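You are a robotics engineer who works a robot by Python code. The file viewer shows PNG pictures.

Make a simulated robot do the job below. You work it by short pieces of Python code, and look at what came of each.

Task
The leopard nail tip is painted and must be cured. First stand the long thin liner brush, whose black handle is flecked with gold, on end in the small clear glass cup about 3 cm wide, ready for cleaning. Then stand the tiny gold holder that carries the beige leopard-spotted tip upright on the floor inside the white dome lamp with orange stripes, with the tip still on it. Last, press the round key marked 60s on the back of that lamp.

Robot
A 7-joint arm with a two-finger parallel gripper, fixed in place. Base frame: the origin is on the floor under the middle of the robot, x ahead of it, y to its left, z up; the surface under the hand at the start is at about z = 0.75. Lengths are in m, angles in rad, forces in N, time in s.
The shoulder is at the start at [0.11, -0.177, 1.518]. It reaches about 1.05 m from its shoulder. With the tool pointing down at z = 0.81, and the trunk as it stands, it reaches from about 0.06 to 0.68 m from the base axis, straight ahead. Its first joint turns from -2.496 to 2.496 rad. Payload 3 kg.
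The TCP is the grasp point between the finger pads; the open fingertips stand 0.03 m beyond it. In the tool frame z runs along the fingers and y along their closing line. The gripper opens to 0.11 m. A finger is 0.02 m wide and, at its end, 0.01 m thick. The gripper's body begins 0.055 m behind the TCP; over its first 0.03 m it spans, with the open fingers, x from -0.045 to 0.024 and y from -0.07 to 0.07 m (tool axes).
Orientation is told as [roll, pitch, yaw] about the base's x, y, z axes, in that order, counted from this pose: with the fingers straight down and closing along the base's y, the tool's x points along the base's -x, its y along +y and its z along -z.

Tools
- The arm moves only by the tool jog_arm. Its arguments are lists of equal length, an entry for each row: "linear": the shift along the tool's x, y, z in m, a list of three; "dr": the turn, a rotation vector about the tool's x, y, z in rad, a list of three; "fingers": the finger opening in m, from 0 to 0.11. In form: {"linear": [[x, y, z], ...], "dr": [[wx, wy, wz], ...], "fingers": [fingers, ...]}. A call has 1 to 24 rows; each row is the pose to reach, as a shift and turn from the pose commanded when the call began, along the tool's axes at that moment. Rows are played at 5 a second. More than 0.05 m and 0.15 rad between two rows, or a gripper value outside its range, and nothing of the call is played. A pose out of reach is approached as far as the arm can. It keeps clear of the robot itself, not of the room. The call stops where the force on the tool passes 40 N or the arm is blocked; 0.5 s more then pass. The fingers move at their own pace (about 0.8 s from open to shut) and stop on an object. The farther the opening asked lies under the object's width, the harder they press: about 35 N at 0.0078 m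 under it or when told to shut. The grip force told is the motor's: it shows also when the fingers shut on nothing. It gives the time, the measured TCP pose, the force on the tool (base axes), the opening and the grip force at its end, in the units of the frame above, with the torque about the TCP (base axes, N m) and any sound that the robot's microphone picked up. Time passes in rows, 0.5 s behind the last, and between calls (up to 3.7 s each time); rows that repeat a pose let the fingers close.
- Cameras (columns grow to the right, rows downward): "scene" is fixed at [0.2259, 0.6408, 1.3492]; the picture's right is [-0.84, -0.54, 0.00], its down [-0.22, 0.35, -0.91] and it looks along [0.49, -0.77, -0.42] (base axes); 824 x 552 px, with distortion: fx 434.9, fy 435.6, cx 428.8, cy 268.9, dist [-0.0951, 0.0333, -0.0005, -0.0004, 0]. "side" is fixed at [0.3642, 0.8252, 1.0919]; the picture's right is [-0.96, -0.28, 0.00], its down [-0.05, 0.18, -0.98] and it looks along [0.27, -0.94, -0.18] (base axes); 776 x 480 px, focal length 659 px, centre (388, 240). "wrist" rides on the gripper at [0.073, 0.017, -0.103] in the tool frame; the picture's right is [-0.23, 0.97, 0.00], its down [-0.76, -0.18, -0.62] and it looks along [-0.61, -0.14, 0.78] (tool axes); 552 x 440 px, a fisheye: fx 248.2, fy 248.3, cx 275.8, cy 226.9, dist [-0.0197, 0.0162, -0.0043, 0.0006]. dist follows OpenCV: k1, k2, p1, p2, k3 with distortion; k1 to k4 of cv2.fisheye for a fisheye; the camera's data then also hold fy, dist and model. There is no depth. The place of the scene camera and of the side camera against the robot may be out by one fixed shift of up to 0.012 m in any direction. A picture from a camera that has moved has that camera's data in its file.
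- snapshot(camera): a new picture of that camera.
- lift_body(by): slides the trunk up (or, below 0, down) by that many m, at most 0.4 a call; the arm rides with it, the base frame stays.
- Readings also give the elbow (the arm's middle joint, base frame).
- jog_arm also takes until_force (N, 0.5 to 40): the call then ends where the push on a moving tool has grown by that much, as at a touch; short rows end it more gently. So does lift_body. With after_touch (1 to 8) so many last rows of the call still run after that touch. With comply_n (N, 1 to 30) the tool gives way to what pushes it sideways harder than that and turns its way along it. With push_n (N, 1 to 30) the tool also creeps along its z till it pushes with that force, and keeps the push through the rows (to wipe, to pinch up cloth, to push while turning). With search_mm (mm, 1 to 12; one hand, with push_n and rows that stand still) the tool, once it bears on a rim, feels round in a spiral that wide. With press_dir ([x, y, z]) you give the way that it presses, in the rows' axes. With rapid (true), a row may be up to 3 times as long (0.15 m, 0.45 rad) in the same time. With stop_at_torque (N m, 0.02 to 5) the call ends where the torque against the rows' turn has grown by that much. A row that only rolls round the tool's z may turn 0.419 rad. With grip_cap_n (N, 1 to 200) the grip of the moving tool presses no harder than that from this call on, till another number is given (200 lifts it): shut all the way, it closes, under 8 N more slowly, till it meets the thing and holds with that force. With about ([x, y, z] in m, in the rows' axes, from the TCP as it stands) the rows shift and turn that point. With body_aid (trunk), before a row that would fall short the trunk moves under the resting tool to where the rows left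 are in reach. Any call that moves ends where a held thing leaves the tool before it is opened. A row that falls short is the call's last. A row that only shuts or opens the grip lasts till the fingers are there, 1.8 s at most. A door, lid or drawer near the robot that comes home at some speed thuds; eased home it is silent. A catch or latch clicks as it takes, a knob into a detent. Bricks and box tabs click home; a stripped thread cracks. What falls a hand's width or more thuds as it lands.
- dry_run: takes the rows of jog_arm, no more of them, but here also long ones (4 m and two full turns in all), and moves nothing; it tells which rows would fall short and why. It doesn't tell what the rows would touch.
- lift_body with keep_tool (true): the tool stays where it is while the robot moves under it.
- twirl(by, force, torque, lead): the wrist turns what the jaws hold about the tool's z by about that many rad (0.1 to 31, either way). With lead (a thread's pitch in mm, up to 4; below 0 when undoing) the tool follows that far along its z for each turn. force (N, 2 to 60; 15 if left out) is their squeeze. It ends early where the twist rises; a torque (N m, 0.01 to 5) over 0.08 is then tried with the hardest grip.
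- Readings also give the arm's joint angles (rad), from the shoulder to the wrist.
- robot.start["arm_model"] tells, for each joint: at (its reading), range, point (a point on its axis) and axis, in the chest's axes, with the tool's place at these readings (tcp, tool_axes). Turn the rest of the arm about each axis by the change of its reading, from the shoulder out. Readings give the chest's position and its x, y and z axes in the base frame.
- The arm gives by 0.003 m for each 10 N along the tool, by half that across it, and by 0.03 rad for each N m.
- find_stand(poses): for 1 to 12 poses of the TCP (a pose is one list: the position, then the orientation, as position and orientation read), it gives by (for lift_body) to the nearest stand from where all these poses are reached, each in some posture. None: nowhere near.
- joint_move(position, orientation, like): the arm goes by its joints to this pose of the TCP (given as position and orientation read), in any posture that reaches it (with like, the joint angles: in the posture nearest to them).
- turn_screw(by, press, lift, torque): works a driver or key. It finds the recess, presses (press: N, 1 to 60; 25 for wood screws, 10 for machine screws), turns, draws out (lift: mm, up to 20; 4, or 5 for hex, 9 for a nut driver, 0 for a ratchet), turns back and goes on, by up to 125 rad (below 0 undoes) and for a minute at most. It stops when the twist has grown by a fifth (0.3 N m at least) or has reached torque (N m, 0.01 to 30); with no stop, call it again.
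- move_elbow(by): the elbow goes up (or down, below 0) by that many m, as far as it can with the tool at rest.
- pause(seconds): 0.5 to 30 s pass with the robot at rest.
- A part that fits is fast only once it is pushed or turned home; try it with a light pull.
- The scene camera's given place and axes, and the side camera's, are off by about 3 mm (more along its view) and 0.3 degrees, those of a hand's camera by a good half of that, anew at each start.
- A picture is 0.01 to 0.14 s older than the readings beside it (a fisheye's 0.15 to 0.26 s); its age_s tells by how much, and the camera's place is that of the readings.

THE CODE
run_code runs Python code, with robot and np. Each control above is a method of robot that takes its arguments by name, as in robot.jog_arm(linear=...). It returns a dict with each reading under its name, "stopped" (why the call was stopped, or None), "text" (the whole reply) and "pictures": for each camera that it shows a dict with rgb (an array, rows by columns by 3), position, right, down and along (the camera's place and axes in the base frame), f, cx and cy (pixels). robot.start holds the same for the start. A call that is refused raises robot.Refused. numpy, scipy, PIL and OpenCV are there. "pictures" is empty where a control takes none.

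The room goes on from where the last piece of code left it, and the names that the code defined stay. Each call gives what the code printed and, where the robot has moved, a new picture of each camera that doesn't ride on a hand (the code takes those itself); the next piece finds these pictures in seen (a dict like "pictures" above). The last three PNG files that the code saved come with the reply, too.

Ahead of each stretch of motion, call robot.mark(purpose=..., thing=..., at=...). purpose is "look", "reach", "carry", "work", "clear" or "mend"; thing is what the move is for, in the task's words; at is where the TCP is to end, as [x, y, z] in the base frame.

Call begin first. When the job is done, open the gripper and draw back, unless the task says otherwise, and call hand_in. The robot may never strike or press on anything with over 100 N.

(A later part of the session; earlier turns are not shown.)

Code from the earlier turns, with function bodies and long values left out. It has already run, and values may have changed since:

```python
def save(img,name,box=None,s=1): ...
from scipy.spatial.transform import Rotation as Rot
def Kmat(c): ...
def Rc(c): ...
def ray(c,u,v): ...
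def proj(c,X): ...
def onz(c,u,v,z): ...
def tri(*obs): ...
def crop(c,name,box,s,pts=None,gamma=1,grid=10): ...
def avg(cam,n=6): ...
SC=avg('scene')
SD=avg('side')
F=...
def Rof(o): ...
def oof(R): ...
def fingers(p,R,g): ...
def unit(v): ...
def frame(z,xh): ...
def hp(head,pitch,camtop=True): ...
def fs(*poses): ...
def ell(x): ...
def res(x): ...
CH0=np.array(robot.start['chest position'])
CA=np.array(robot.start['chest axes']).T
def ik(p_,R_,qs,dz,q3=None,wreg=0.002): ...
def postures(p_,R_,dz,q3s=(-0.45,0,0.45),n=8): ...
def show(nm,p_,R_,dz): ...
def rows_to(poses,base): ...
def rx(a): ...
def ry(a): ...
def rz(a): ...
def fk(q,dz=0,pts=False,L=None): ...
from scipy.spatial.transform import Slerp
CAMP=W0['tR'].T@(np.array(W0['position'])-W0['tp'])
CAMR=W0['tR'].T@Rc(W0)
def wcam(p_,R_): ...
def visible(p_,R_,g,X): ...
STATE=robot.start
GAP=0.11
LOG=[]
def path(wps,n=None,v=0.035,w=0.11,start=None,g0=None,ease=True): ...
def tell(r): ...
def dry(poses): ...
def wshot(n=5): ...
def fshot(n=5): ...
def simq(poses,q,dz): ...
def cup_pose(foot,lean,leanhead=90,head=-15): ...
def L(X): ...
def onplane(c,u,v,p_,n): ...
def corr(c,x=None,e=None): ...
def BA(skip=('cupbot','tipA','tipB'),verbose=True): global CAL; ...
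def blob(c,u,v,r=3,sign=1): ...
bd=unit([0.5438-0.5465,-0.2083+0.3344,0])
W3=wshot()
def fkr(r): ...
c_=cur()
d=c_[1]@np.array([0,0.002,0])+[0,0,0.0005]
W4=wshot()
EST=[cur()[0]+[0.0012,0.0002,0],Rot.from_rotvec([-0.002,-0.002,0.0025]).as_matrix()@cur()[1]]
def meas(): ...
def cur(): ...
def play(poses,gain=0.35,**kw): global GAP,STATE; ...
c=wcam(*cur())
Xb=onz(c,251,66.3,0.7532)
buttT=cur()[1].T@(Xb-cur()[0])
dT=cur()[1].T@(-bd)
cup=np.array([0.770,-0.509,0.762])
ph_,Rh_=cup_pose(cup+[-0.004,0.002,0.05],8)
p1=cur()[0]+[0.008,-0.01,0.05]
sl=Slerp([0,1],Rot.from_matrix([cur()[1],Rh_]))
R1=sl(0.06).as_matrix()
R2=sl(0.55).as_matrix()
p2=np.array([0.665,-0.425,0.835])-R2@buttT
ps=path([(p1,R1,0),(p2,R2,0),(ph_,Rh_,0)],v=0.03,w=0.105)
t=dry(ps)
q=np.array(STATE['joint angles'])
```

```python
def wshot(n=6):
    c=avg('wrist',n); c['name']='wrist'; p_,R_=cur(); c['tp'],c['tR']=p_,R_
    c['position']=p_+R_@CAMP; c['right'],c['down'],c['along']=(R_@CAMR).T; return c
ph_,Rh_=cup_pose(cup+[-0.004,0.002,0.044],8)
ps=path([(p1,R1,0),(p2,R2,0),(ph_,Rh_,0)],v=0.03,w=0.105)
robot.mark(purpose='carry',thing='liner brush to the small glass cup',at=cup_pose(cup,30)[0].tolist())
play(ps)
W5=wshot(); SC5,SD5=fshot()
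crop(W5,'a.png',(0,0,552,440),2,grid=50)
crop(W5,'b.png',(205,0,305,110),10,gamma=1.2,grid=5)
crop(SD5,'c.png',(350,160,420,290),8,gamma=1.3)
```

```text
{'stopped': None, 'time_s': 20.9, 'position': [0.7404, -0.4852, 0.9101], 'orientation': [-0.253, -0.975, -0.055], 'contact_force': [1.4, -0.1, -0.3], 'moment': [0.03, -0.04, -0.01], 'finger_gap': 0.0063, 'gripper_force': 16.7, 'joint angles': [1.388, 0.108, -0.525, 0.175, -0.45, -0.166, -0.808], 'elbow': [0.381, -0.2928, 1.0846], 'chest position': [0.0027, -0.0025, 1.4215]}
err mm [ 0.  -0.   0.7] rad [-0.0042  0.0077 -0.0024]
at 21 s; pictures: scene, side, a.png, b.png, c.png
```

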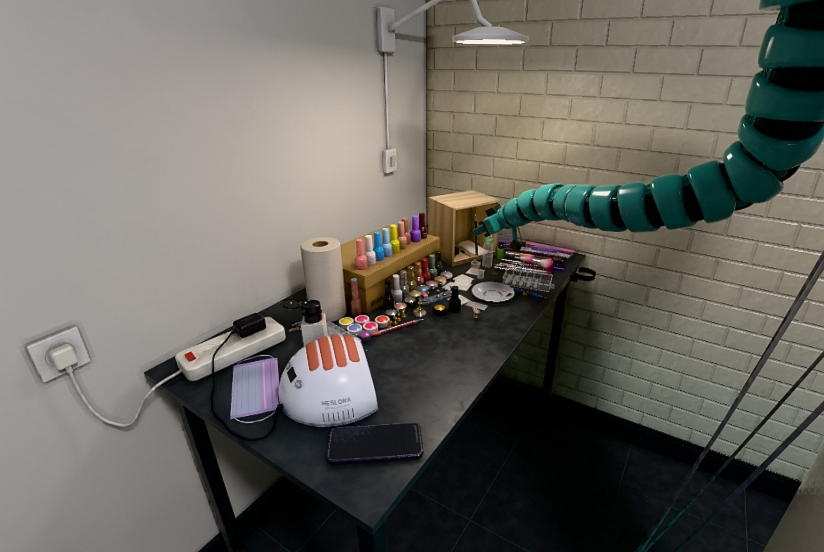

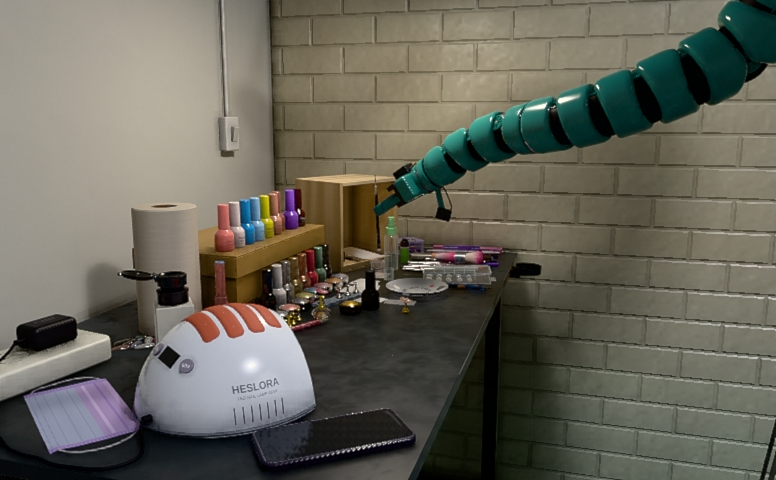

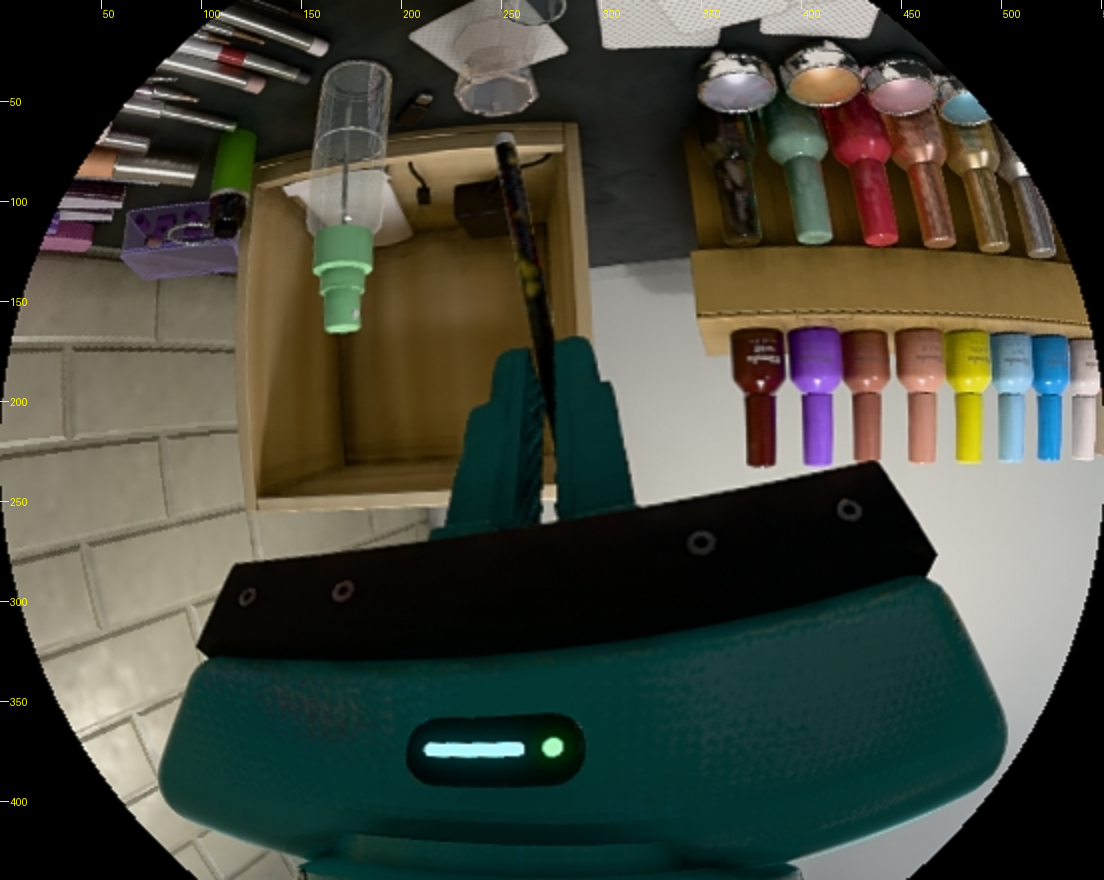

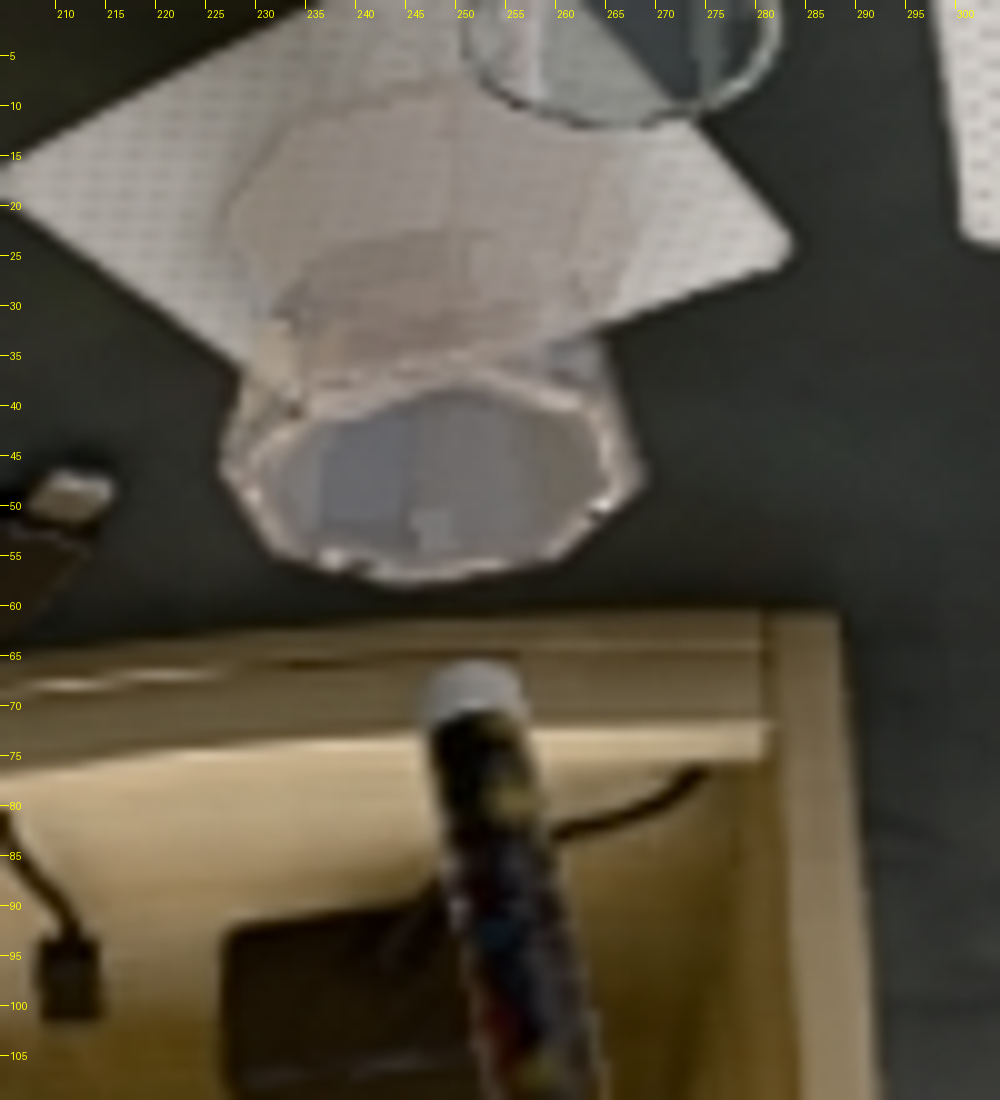

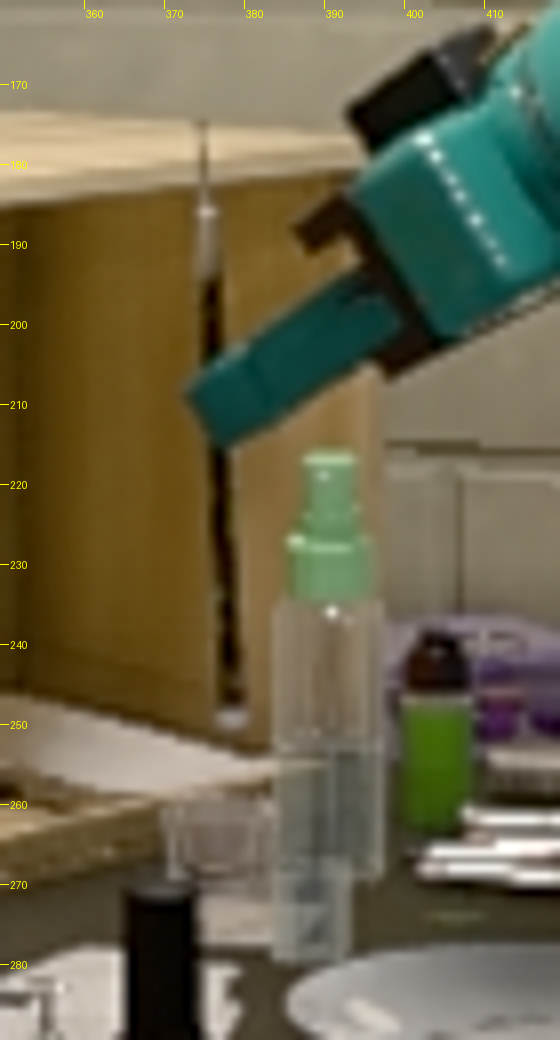

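```python
crop(W5,'a.png',(100,90,480,270),3,gamma=1.3,grid=20)
F['cuptop'].append((W5,247.3,47.2));F['wipeA'].append((W5,203,17.5));F['wipeB'].append((W5,284.3,24))
F['spraytop'].append((W5,170.7,164));F['purple'].append((W5,408.5,231));F['green'].append((W5,406.3,118.5))
F['speck1'].append(blob(W3,213,64));F['butt'].append((W3,255.3,68));F['ferrule_start'].append((W3,289.3,244.3));F['reddot'].append((W3,153.3,22))
F['foil1'].append((W3,146,106));F['foil2'].append((W3,147.7,136.3))
F['held']=[(W5,252,68.5),(SD5,378.4,249)]
ZP={'speck1':(0.7495,0.0007),'speck2':(0.7495,0.001),'foil2':(0.7498,0.0007),'wipeB':(0.751,0.001)}
PT=BA(verbose=['cuptop','wipeA','wipeB','spraytop','purple','green','held','holderbase','tip','butt','foil2'])
print('held by kinematics',cur()[0]+cur()[1]@(buttT-0.0025*dT))
w5=corr(W5)
def circ(c,r,n=40): a=np.linspace(0,2*np.pi,n,endpoint=False); return np.array(c)+r*np.c_[np.cos(a),np.sin(a),0*a]
ct=PT['cuptop']
for uv in [(226.3,46),(232,55),(244,58),(260,55.5),(269,48),(230,48),(265.5,48.5),(250,38.5),(246,56.3)]: print(uv,np.round((onz(w5,*uv,ct[2])-ct)*1000,1))
for z in (0.751,0.758,0.762,0.766): print(z,[np.round((onz(w5,*uv,z)-ct)[:2]*1000,1) for uv in [(231.7,31),(248,22.7),(259.5,31),(226.5,22),(250,8.3),(268,21)]])
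crop(W5,'b.png',(215,0,285,75),14,proj(w5,np.r_[circ(ct,0.0125),circ([ct[0],ct[1],0.763],0.010),circ([ct[0],ct[1],0.751],0.015)]),gamma=1.0,grid=5)
im=W5['rgb'][0:75,215:285]; im=((im-np.percentile(im,25))/(np.percentile(im,98)-np.percentile(im,25))*255).clip(0,255); save(im,'c.png',s=14)
```

```text
[[-0.0026 -0.0009 -0.0068]
 [ 0.0005 -0.001  -0.0012]
 [-0.0014  0.0034 -0.0053]
 [-0.0011  0.0008 -0.    ]
 [-0.0024  0.0036  0.0002]
 [-0.0001  0.0007  0.0017]
 [ 0.0013  0.0006  0.0001]]
[[-0.0002 -0.0001  0.0002 -0.0009 -0.0026 -0.0003]
 [ 0.0005 -0.0005  0.0014 -0.0009 -0.0009 -0.0009]
 [-0.0004  0.0005 -0.0002 -0.0005  0.0004  0.0014]
 [ 0.0005 -0.0005 -0.     -0.0008 -0.0001  0.0001]
 [-0.0003  0.0009 -0.0004  0.0005  0.0009  0.0007]]
0.600614533112578
butt [ 0.5465 -0.3309  0.7554] [[0.2, -0.2], [-0.3, 0.4], [-0.1, -0.1], [0.3, -0.3], [-0.4, -0.2], [-0.5, 0.1]]
holderbase [ 0.6408 -0.2581  0.7521] [[-0.1, 0.1], [-0.0, 0.0], [-0.2, -0.1]]
tip [ 0.6407 -0.2578  0.7721] [[-0.2, -0.2], [-0.1, 0.3], [-0.1, -0.3], [-0.2, -0.1]]
spraytop [ 0.7572 -0.5742  0.8692] [[0.0, 0.2], [0.3, -0.2], [0.3, 0.2], [-0.2, 0.7]]
cuptop [ 0.7699 -0.5113  0.7819] [[-0.2, -0.1], [0.5, 0.5], [-0.0, -0.0], [0.2, 0.2], [-0.9, -0.5], [-0.2, -0.8]]
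purple [ 0.9195 -0.3921  0.9421] [[0.2, 0.3], [-0.2, 0.0], [-0.3, 0.4], [0.3, -0.1]]
green [ 0.8616 -0.3949  0.8279] [[0.1, 0.1], [-0.3, 0.0], [-0.2, 0.1], [0.2, -0.1]]
foil2 [ 0.6377 -0.3043  0.7494] [[0.5, -0.0], [-0.6, -0.0], [-0.0, 0.1], [-0.4, -0.1], [0.0, -0.2], [1.2, 0.8]]
wipeA [ 0.7469 -0.5381  0.7516] [[-0.2, -0.2], [0.1, 0.2], [-0.2, -0.6]]
wipeB [ 0.7917 -0.4868  0.7507] [[0.2, 0.0], [-0.0, -0.4], [0.0, 0.2], [0.5, 0.5]]
held [ 0.7656 -0.5055  0.8079] [[0.1, 0.3], [0.1, 0.1]]
held by kinematics [ 0.7657 -0.5068  0.8087]
(226.3, 46) [ -9.2 -12.7   0. ]
(232, 55) [  4.4 -16.    0. ]
(244, 58) [ 14.  -10.3   0. ]
(260, 55.5) [17.3  2.5  0. ]
(269, 48) [10.5 13.5  0. ]
(230, 48) [ -5.2 -11.9   0. ]
(265.5, 48.5) [ 9.9 10.8  0. ]
(250, 38.5) [-8.2  6.7  0. ]
(246, 56.3) [12.5 -7.7  0. ]
0.751 [array([  7.9, -18.8]), array([ 5. , -1.4]), array([20.6,  1.6]), array([ -5.5, -15.7]), array([-10.8,   8.5]), array([10.9, 13.9])]
0.758 [array([  0.9, -14.4]), array([-1.9,  2.1]), array([13.,  5.]), array([-11.9, -11.5]), array([-17. ,  11.6]), array([ 3.7, 16.7])]
0.762 [array([ -3.2, -11.9]), array([-5.9,  4.1]), array([8.6, 7. ]), array([-15.6,  -9.1]), array([-20.5,  13.4]), array([-0.4, 18.4])]
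0.766 [array([-7.2, -9.5]), array([-9.8,  6.2]), array([4.2, 8.9]), array([-19.2,  -6.7]), array([-24. ,  15.2]), array([-4.5, 20. ])]
at 21 s; pictures: a.png, b.png, c.png
```

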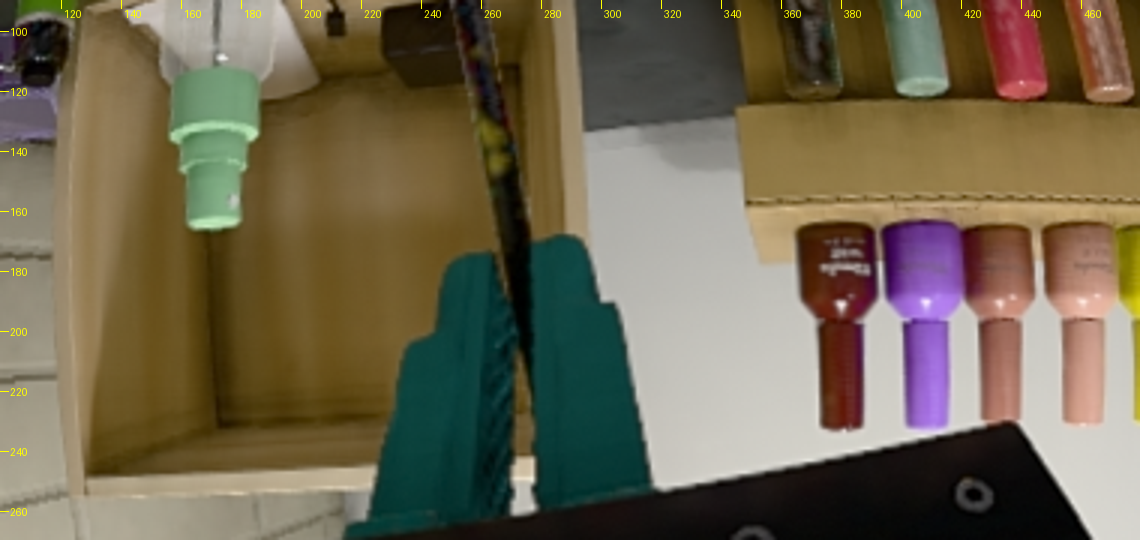

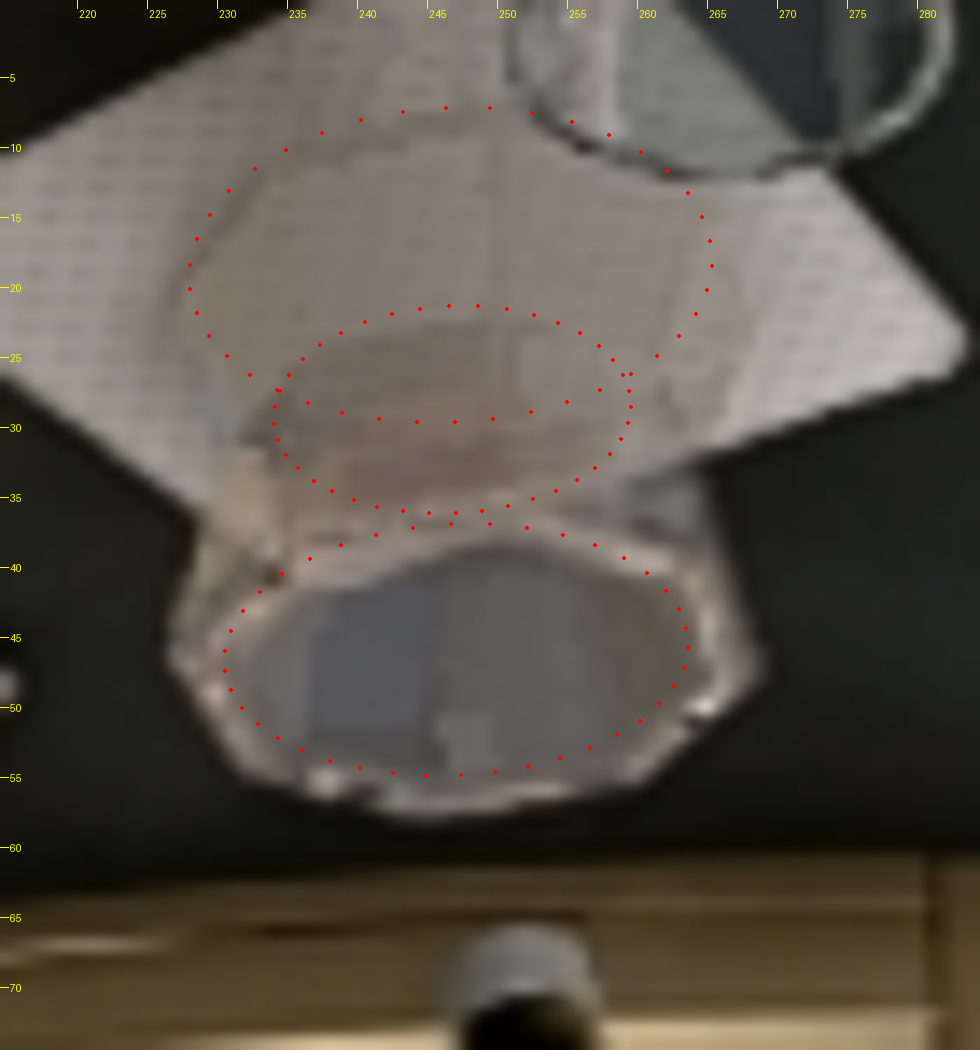

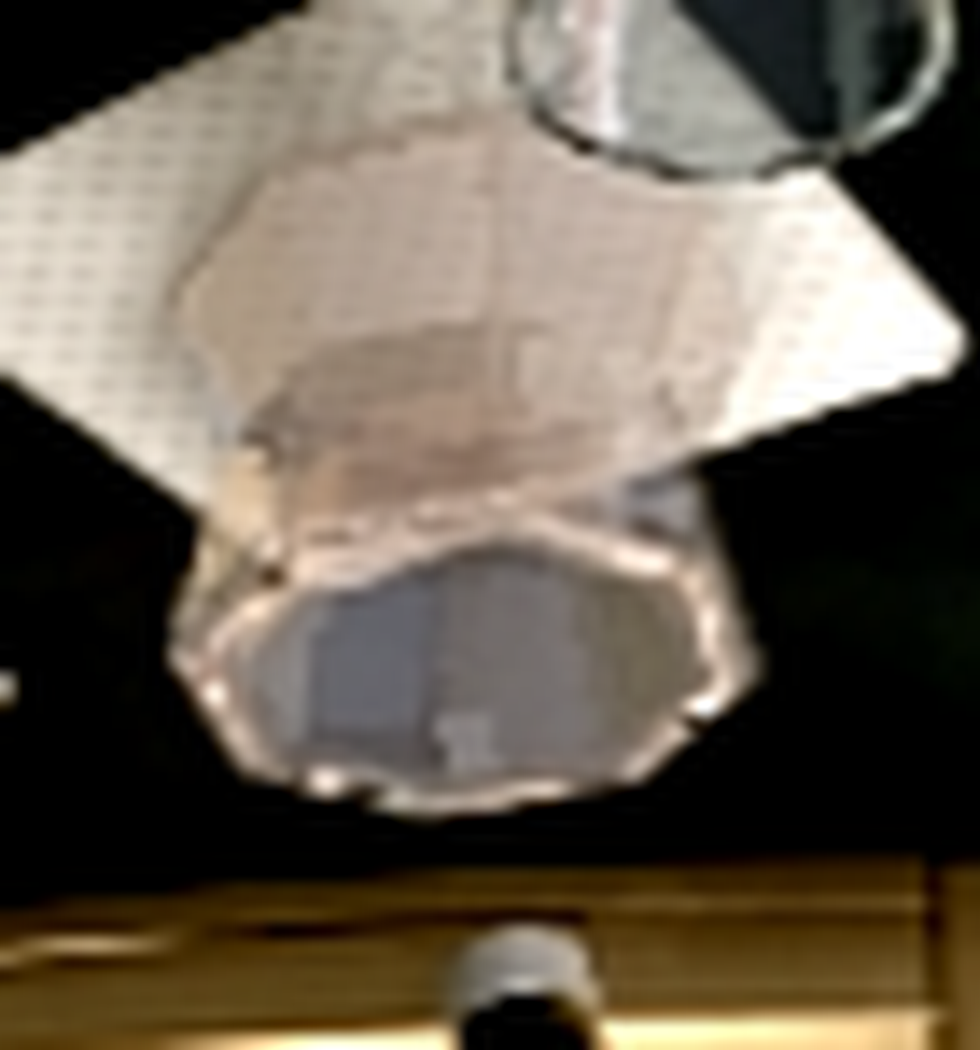

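```python
cc=np.array([0.7712,-0.5116,0.0]); eL=np.array([np.cos(np.radians(57)),np.sin(np.radians(57)),0])
def cup_pose(foot,lean,leanhead=57,head=-30):
    Rv=hp(head,35,False)
    d=Rv@dT; Rv=Rot.from_rotvec(np.cross(d,[0,0,-1])).as_matrix()@Rv
    h=np.radians(leanhead)
    Q=Rot.from_rotvec(np.radians(lean)*np.array([-np.sin(h),np.cos(h),0])).as_matrix(); R_=Q@Rv
    return np.array(foot)-R_@buttT,R_
f0=cc+eL*0.0025
ps=path([(*cup_pose(f0+[0,0,0.79],5),0),(*cup_pose(f0+[0,0,0.772],4),0)],v=0.008,w=0.06); t=dry(ps); print(len(ps),t)
for a,b,g in ps: print(a+b@buttT)
if t.startswith('every'):
    play(ps)
    W6=wshot(); SC6,SD6=fshot()
    crop(W6,'a.png',(205,20,295,110),11,gamma=1.1,grid=5)
    crop(SD6,'b.png',(355,235,405,290),16,gamma=1.3,grid=5)
    crop(SC6,'c.png',(455,235,500,285),16,gamma=1.3,grid=5)
```

```text
10 every row is in reach
[ 0.7662 -0.5073  0.8058]
[ 0.7675 -0.5077  0.8047]
[ 0.7693 -0.5083  0.8026]
[ 0.7707 -0.5089  0.7999]
[ 0.7717 -0.5093  0.7962]
[ 0.7724 -0.5095  0.7914]
[ 0.7728 -0.5095  0.7852]
[ 0.7728 -0.5095  0.7782]
[ 0.7727 -0.5095  0.7736]
[ 0.7726 -0.5095  0.772 ]
{'stopped': None, 'time_s': 23.3, 'position': [0.7531, -0.4901, 0.8775], 'orientation': [-0.125, -0.953, -0.424], 'contact_force': [-0.2, -0.5, -0.4], 'moment': [-0.02, 0.01, 0.02], 'finger_gap': 0.0063, 'gripper_force': 16.7, 'joint angles': [0.93, 0.182, -0.326, 0.185, -0.77, -0.157, 0.175], 'elbow': [0.4065, -0.287, 1.0585], 'chest position': [0.0029, -0.0024, 1.4215]}
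err mm [-0.6 -0.7  0.3] rad [ 0.0008  0.0011 -0.0027]
at 23 s; pictures: scene, side, a.png, b.png, c.png
```

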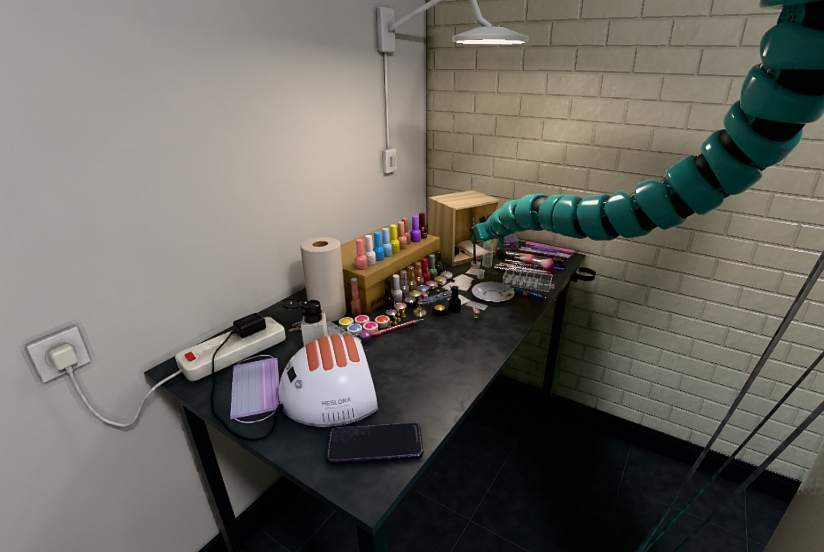

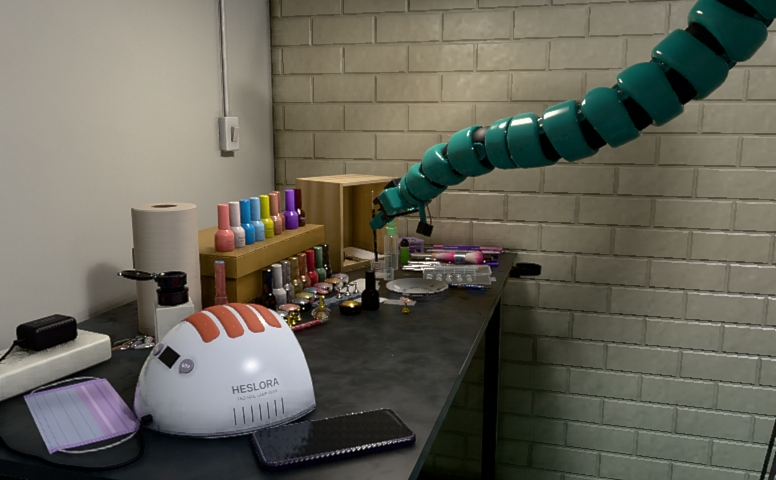

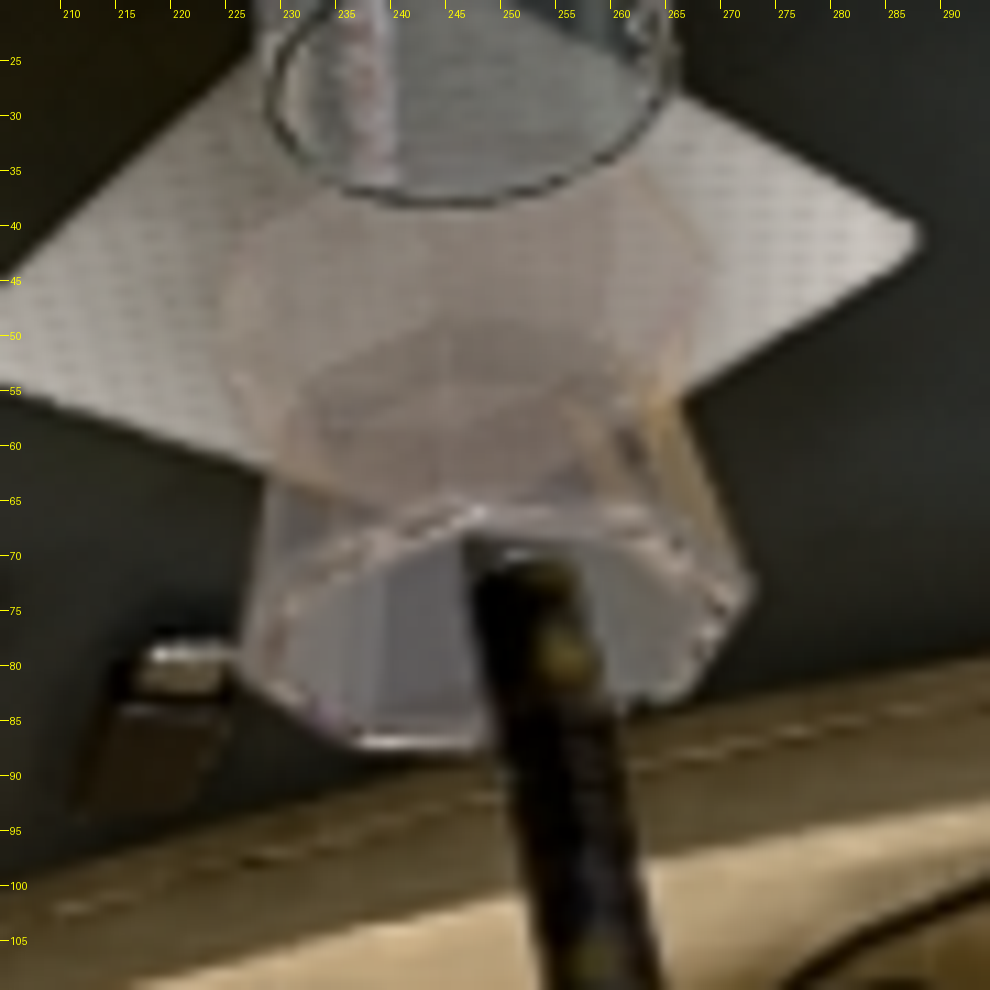

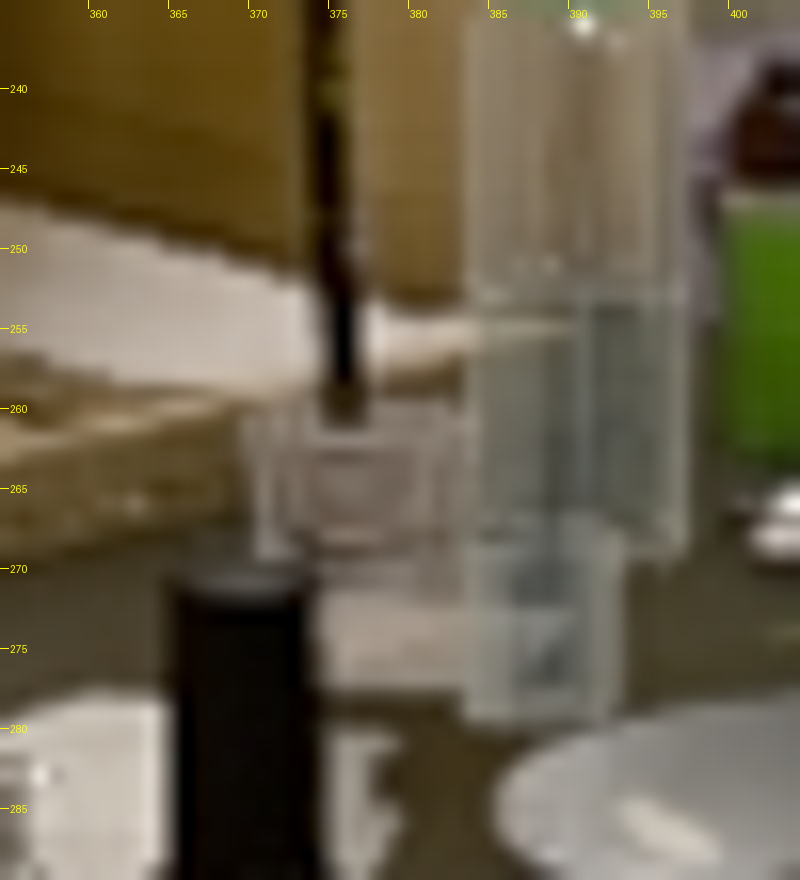

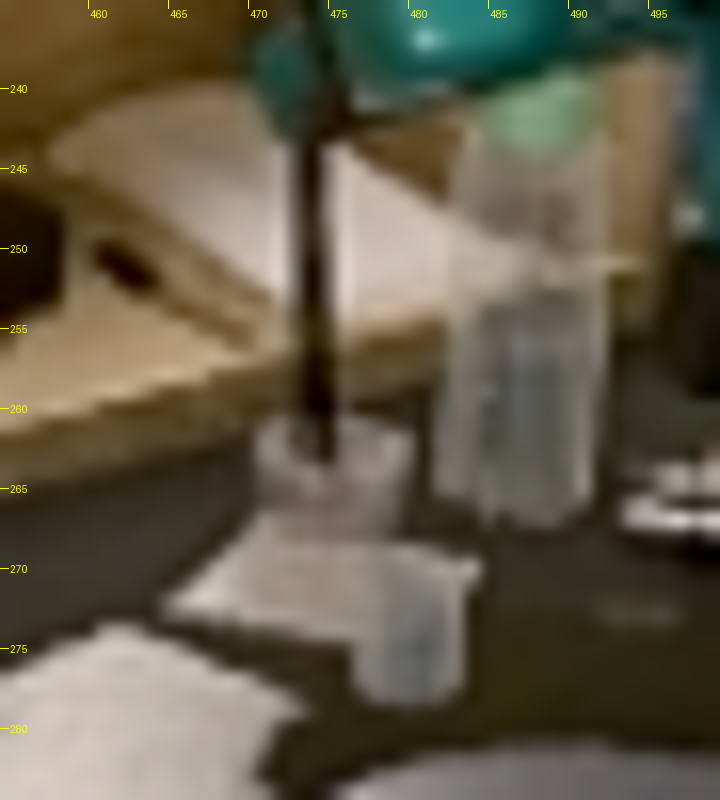

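```python
ps=[(*cup_pose(f0+[0,0,0.772-0.0009*i],4),0) for i in range(1,21)]
r=play(ps,until_force=2.0)
print('butt',cur()[0]+cur()[1]@buttT, meas()[0]+meas()[1]@buttT)
W7=wshot(); SC7,SD7=fshot()
crop(W7,'a.png',(205,25,295,115),11,gamma=1.1,grid=5)
crop(SD7,'b.png',(355,235,405,290),16,gamma=1.3,grid=5)
im=W7['rgb'][35:105,215:285]; im=((im-np.percentile(im,25))/(np.percentile(im,98)-np.percentile(im,25))*255).clip(0,255); save(im,'c.png',s=14)
```

```text
{'stopped': "stopped in row 12: the force on the tool changed by as much as was asked; the commanded pose now lies on the row's line, as far along as the tool got", 'time_s': 26.2, 'position': [0.7547, -0.4897, 0.871], 'orientation': [-0.126, -0.956, -0.425], 'contact_force': [0.2, 0.0, 2.6], 'moment': [0.01, -0.03, -0.02], 'finger_gap': 0.0063, 'gripper_force': 16.4, 'joint angles': [0.904, 0.19, -0.305, 0.176, -0.775, -0.148, 0.227], 'elbow': [0.4055, -0.2897, 1.056], 'chest position': [0.0026, -0.0022, 1.4215]}
err mm [ 1.  -0.3 11.8] rad [-0.0009 -0.0014 -0.0045]
butt [ 0.7729 -0.5096  0.7658] [ 0.7737 -0.51    0.7658]
at 26 s; pictures: scene, side, a.png, b.png, c.png
```

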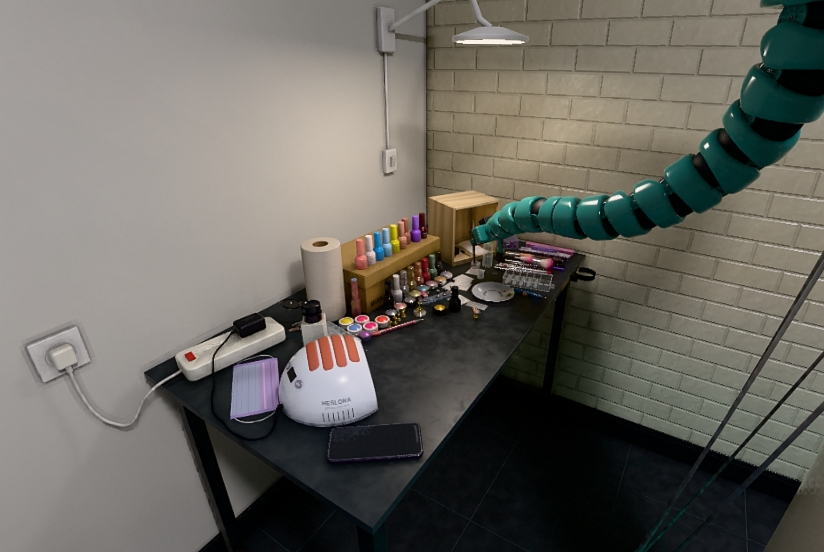

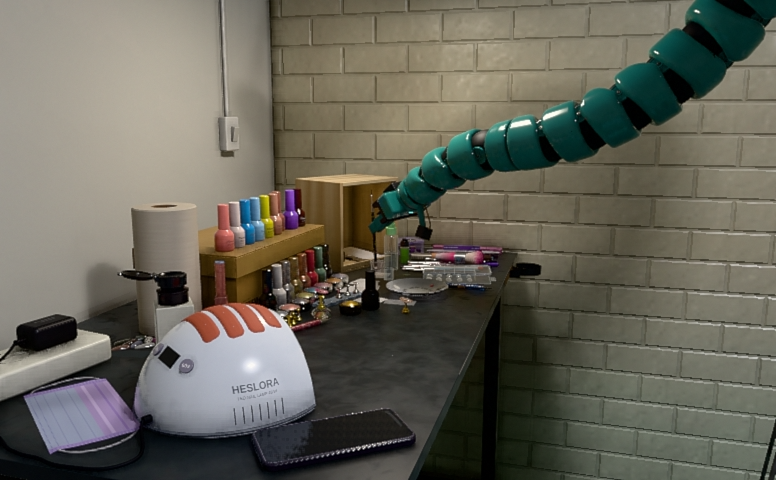

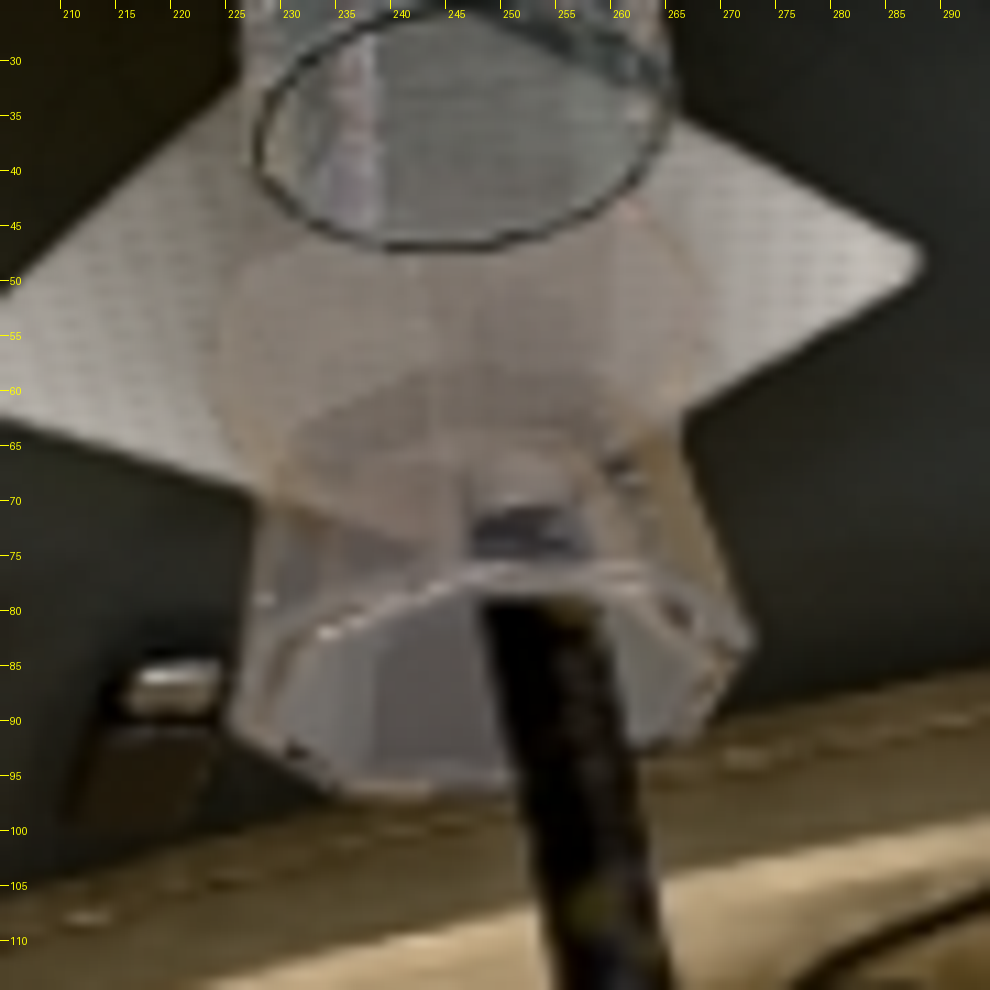

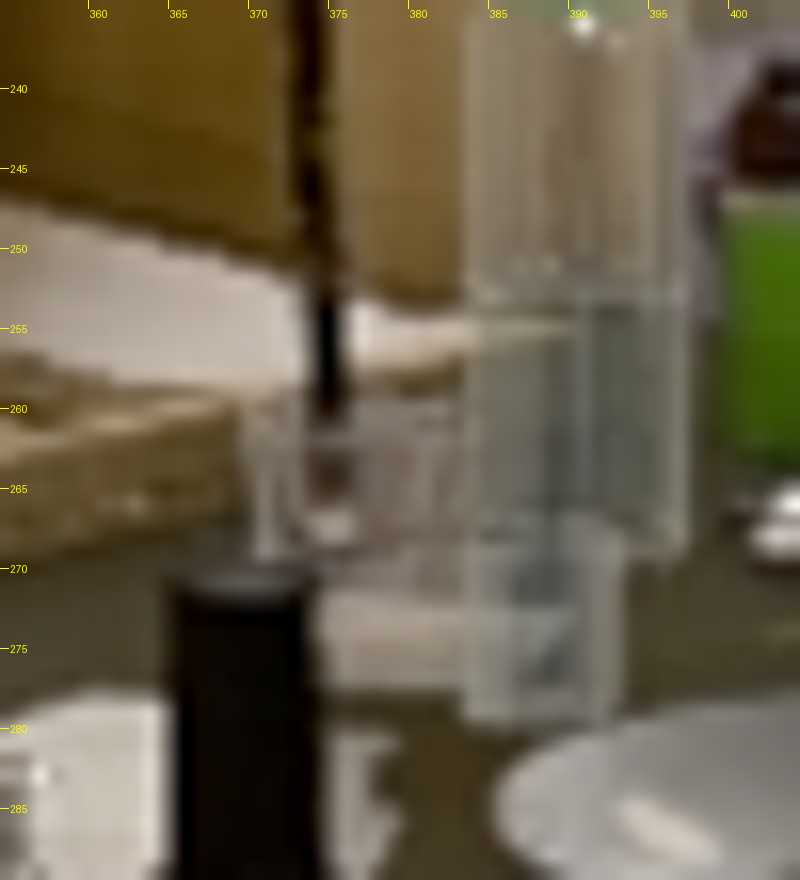

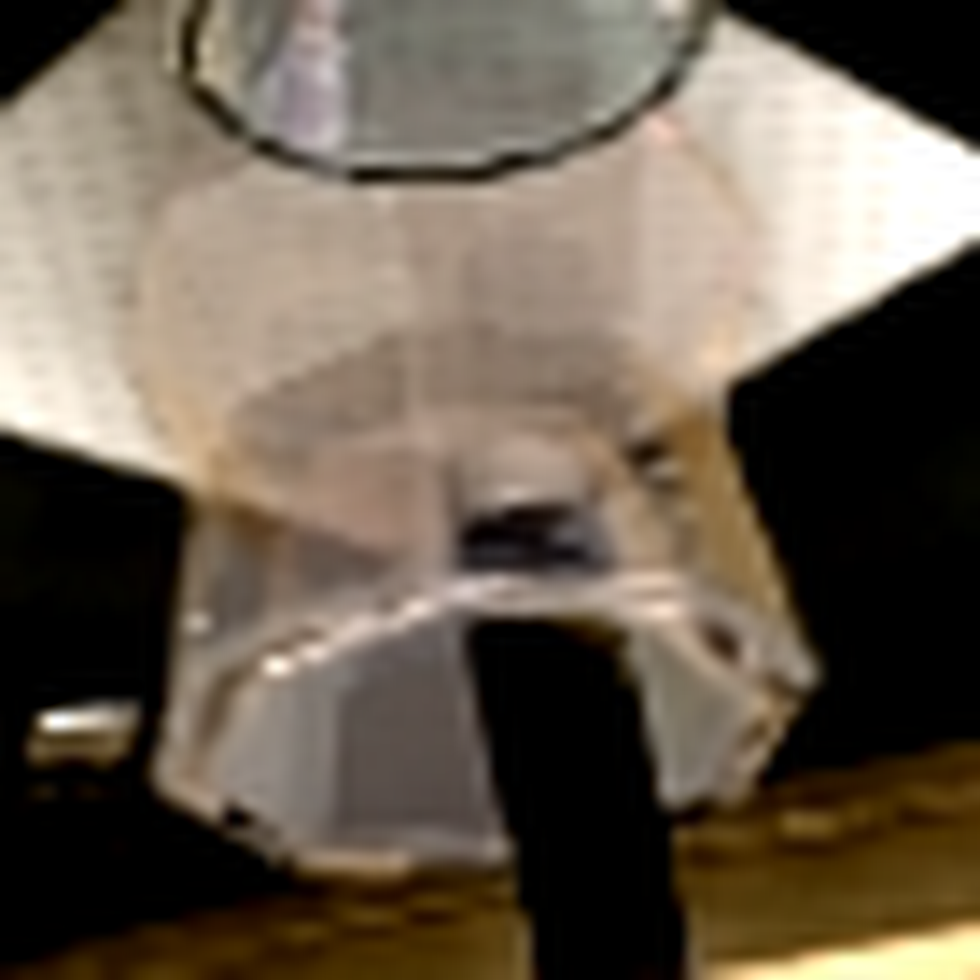

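```python
def track(c,pts,half=4,sign=-1,ref=None):
    g=np.asarray(c['rgb']).mean(2)
    if ref is not None: g=g/(np.asarray(ref['rgb']).mean(2)+5)
    out=[]
    for u,v in pts:
        v=int(round(v)); u0=int(round(u)); w=g[v,u0-half:u0+half+1]; bg=np.linspace(w[0],w[-1],len(w)); d=(sign*(w-bg)).clip(0)
        d=(d-0.25*d.max()).clip(0)
        out.append((u0+(d*np.arange(-half,half+1)).sum()/max(d.sum(),1e-9),v,d.max()))
    return np.array(out)
for nm,cam,ref,W in (('SD5',SD5,SD,W5),('SD6',SD6,SD,W6),('SD7',SD7,SD,W7),('SC5',SC5,SC,W5),('SC6',SC6,SC,W6),('SC7',SC7,SC,W7)):
    s_=np.r_[np.arange(0.026,0.078,0.003),np.arange(0.112,0.126,0.003)] if nm[1]=='D' else np.arange(0.026,0.075,0.003)
    X=W['tp']+(buttT-s_[:,None]*dT)@W['tR'].T; uv=proj(corr(cam),X); T=track(cam,uv,ref=ref)
    du=T[:,0]-np.interp(T[:,1],uv[::-1,1],uv[::-1,0]); mm=du*np.linalg.norm(X[0]-cam['position'])/cam['f']*1000
    k=np.polyfit(s_*1000,mm,1); print(nm,'tilt deg',round(np.degrees(k[0]),2),'off mm',round(k[1],2),np.round(mm,1))
# wrist: the shaft against its predicted line
for W in (W4,W5,W7):
    s_=np.arange(0.02,0.07,0.004); X=W['tp']+(buttT-s_[:,None]*dT)@W['tR'].T; uv=proj(corr(W,e=np.zeros(6)),X)
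    T=track(W,uv,half=9); print(np.round(T[:,0]-np.interp(T[:,1],uv[:,1],uv[:,0]),1))
X=W7['tp']+(buttT-np.linspace(0,0.178,30)[:,None]*dT)@W7['tR'].T
crop(SD7,'a.png',(345,175,405,280),9,proj(corr(SD7),X),gamma=1.4)
crop(W7,'b.png',(215,50,305,200),7,proj(corr(W7),X),gamma=1.6)
X=W5['tp']+(buttT-np.linspace(0,0.178,30)[:,None]*dT)@W5['tR'].T
crop(SD5,'c.png',(345,160,405,265),9,proj(corr(SD5),X),gamma=1.4)
```

```text
SD5 tilt deg -0.08 off mm -0.19 [ 0.2  0.1 -0.1  0.6  0.3 -0.  -0.  -0.3 -0.6 -1.3 -1.2 -0.9 -0.5 -0.3 -0.6 -0.5 -0.6  0.4 -0.6 -0.8 -0.7  0.   1. ]
SD6 tilt deg 1.14 off mm -1.07 [ 0.6  0.  -0.8 -0.4 -0.  -0.1  0.   0.1  0.1 -0.3 -0.4 -0.1  0.2  0.6 -0.2 -0.4 -0.3 -0.3 -0.2  0.2  0.   0.7  6.6]
SD7 tilt deg 0.93 off mm -1.57 [-0.5 -0.4 -0.4 -0.8  0.1 -1.1 -0.4 -1.2 -1.3 -1.6 -1.  -1.3 -0.9 -0.4 -0.4 -0.5 -1.  -1.2 -0.8 -0.3 -1.3 -0.8  6.1]
SC5 tilt deg -1.23 off mm 0.73 [ 0.7  0.6  0.4 -0.1 -0.1 -0.1 -0.1 -0.7 -1.  -1.8 -1.7 -0.8  0.2  0.2 -0.4 -0.5 -0.4]
SC6 tilt deg -0.84 off mm 1.32 [0.9 1.  0.8 0.9 0.7 0.6 0.7 0.7 0.7 0.6 0.5 0.2 0.1 0.2 0.4 0.4 0.5]
SC7 tilt deg -0.84 off mm 0.8 [ 0.4  0.4  0.7  0.4  0.1  0.2  0.1  0.   0.  -0.1 -0.2 -0.3 -0.3 -0.2  0.  -0.1 -0.1]
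[-0.9 -1.9 -2.2 -2.  -2.2 -1.4 -0.5 -1.3  0.4 -1.1 -0.8 -1.5 -1.4]
[ 0.1  0.7 -1.8 -1.6 -2.4 -0.9  1.1  0.3  2.8  4.   2.8  1.6  1.2]
[-0.2 -0.5 -0.4 -0.2 -0.6 -0.6 -2.4 -2.1 -6.2 -7.  -0.4  1.3  0.7]
at 26 s; pictures: a.png, b.png, c.png
```

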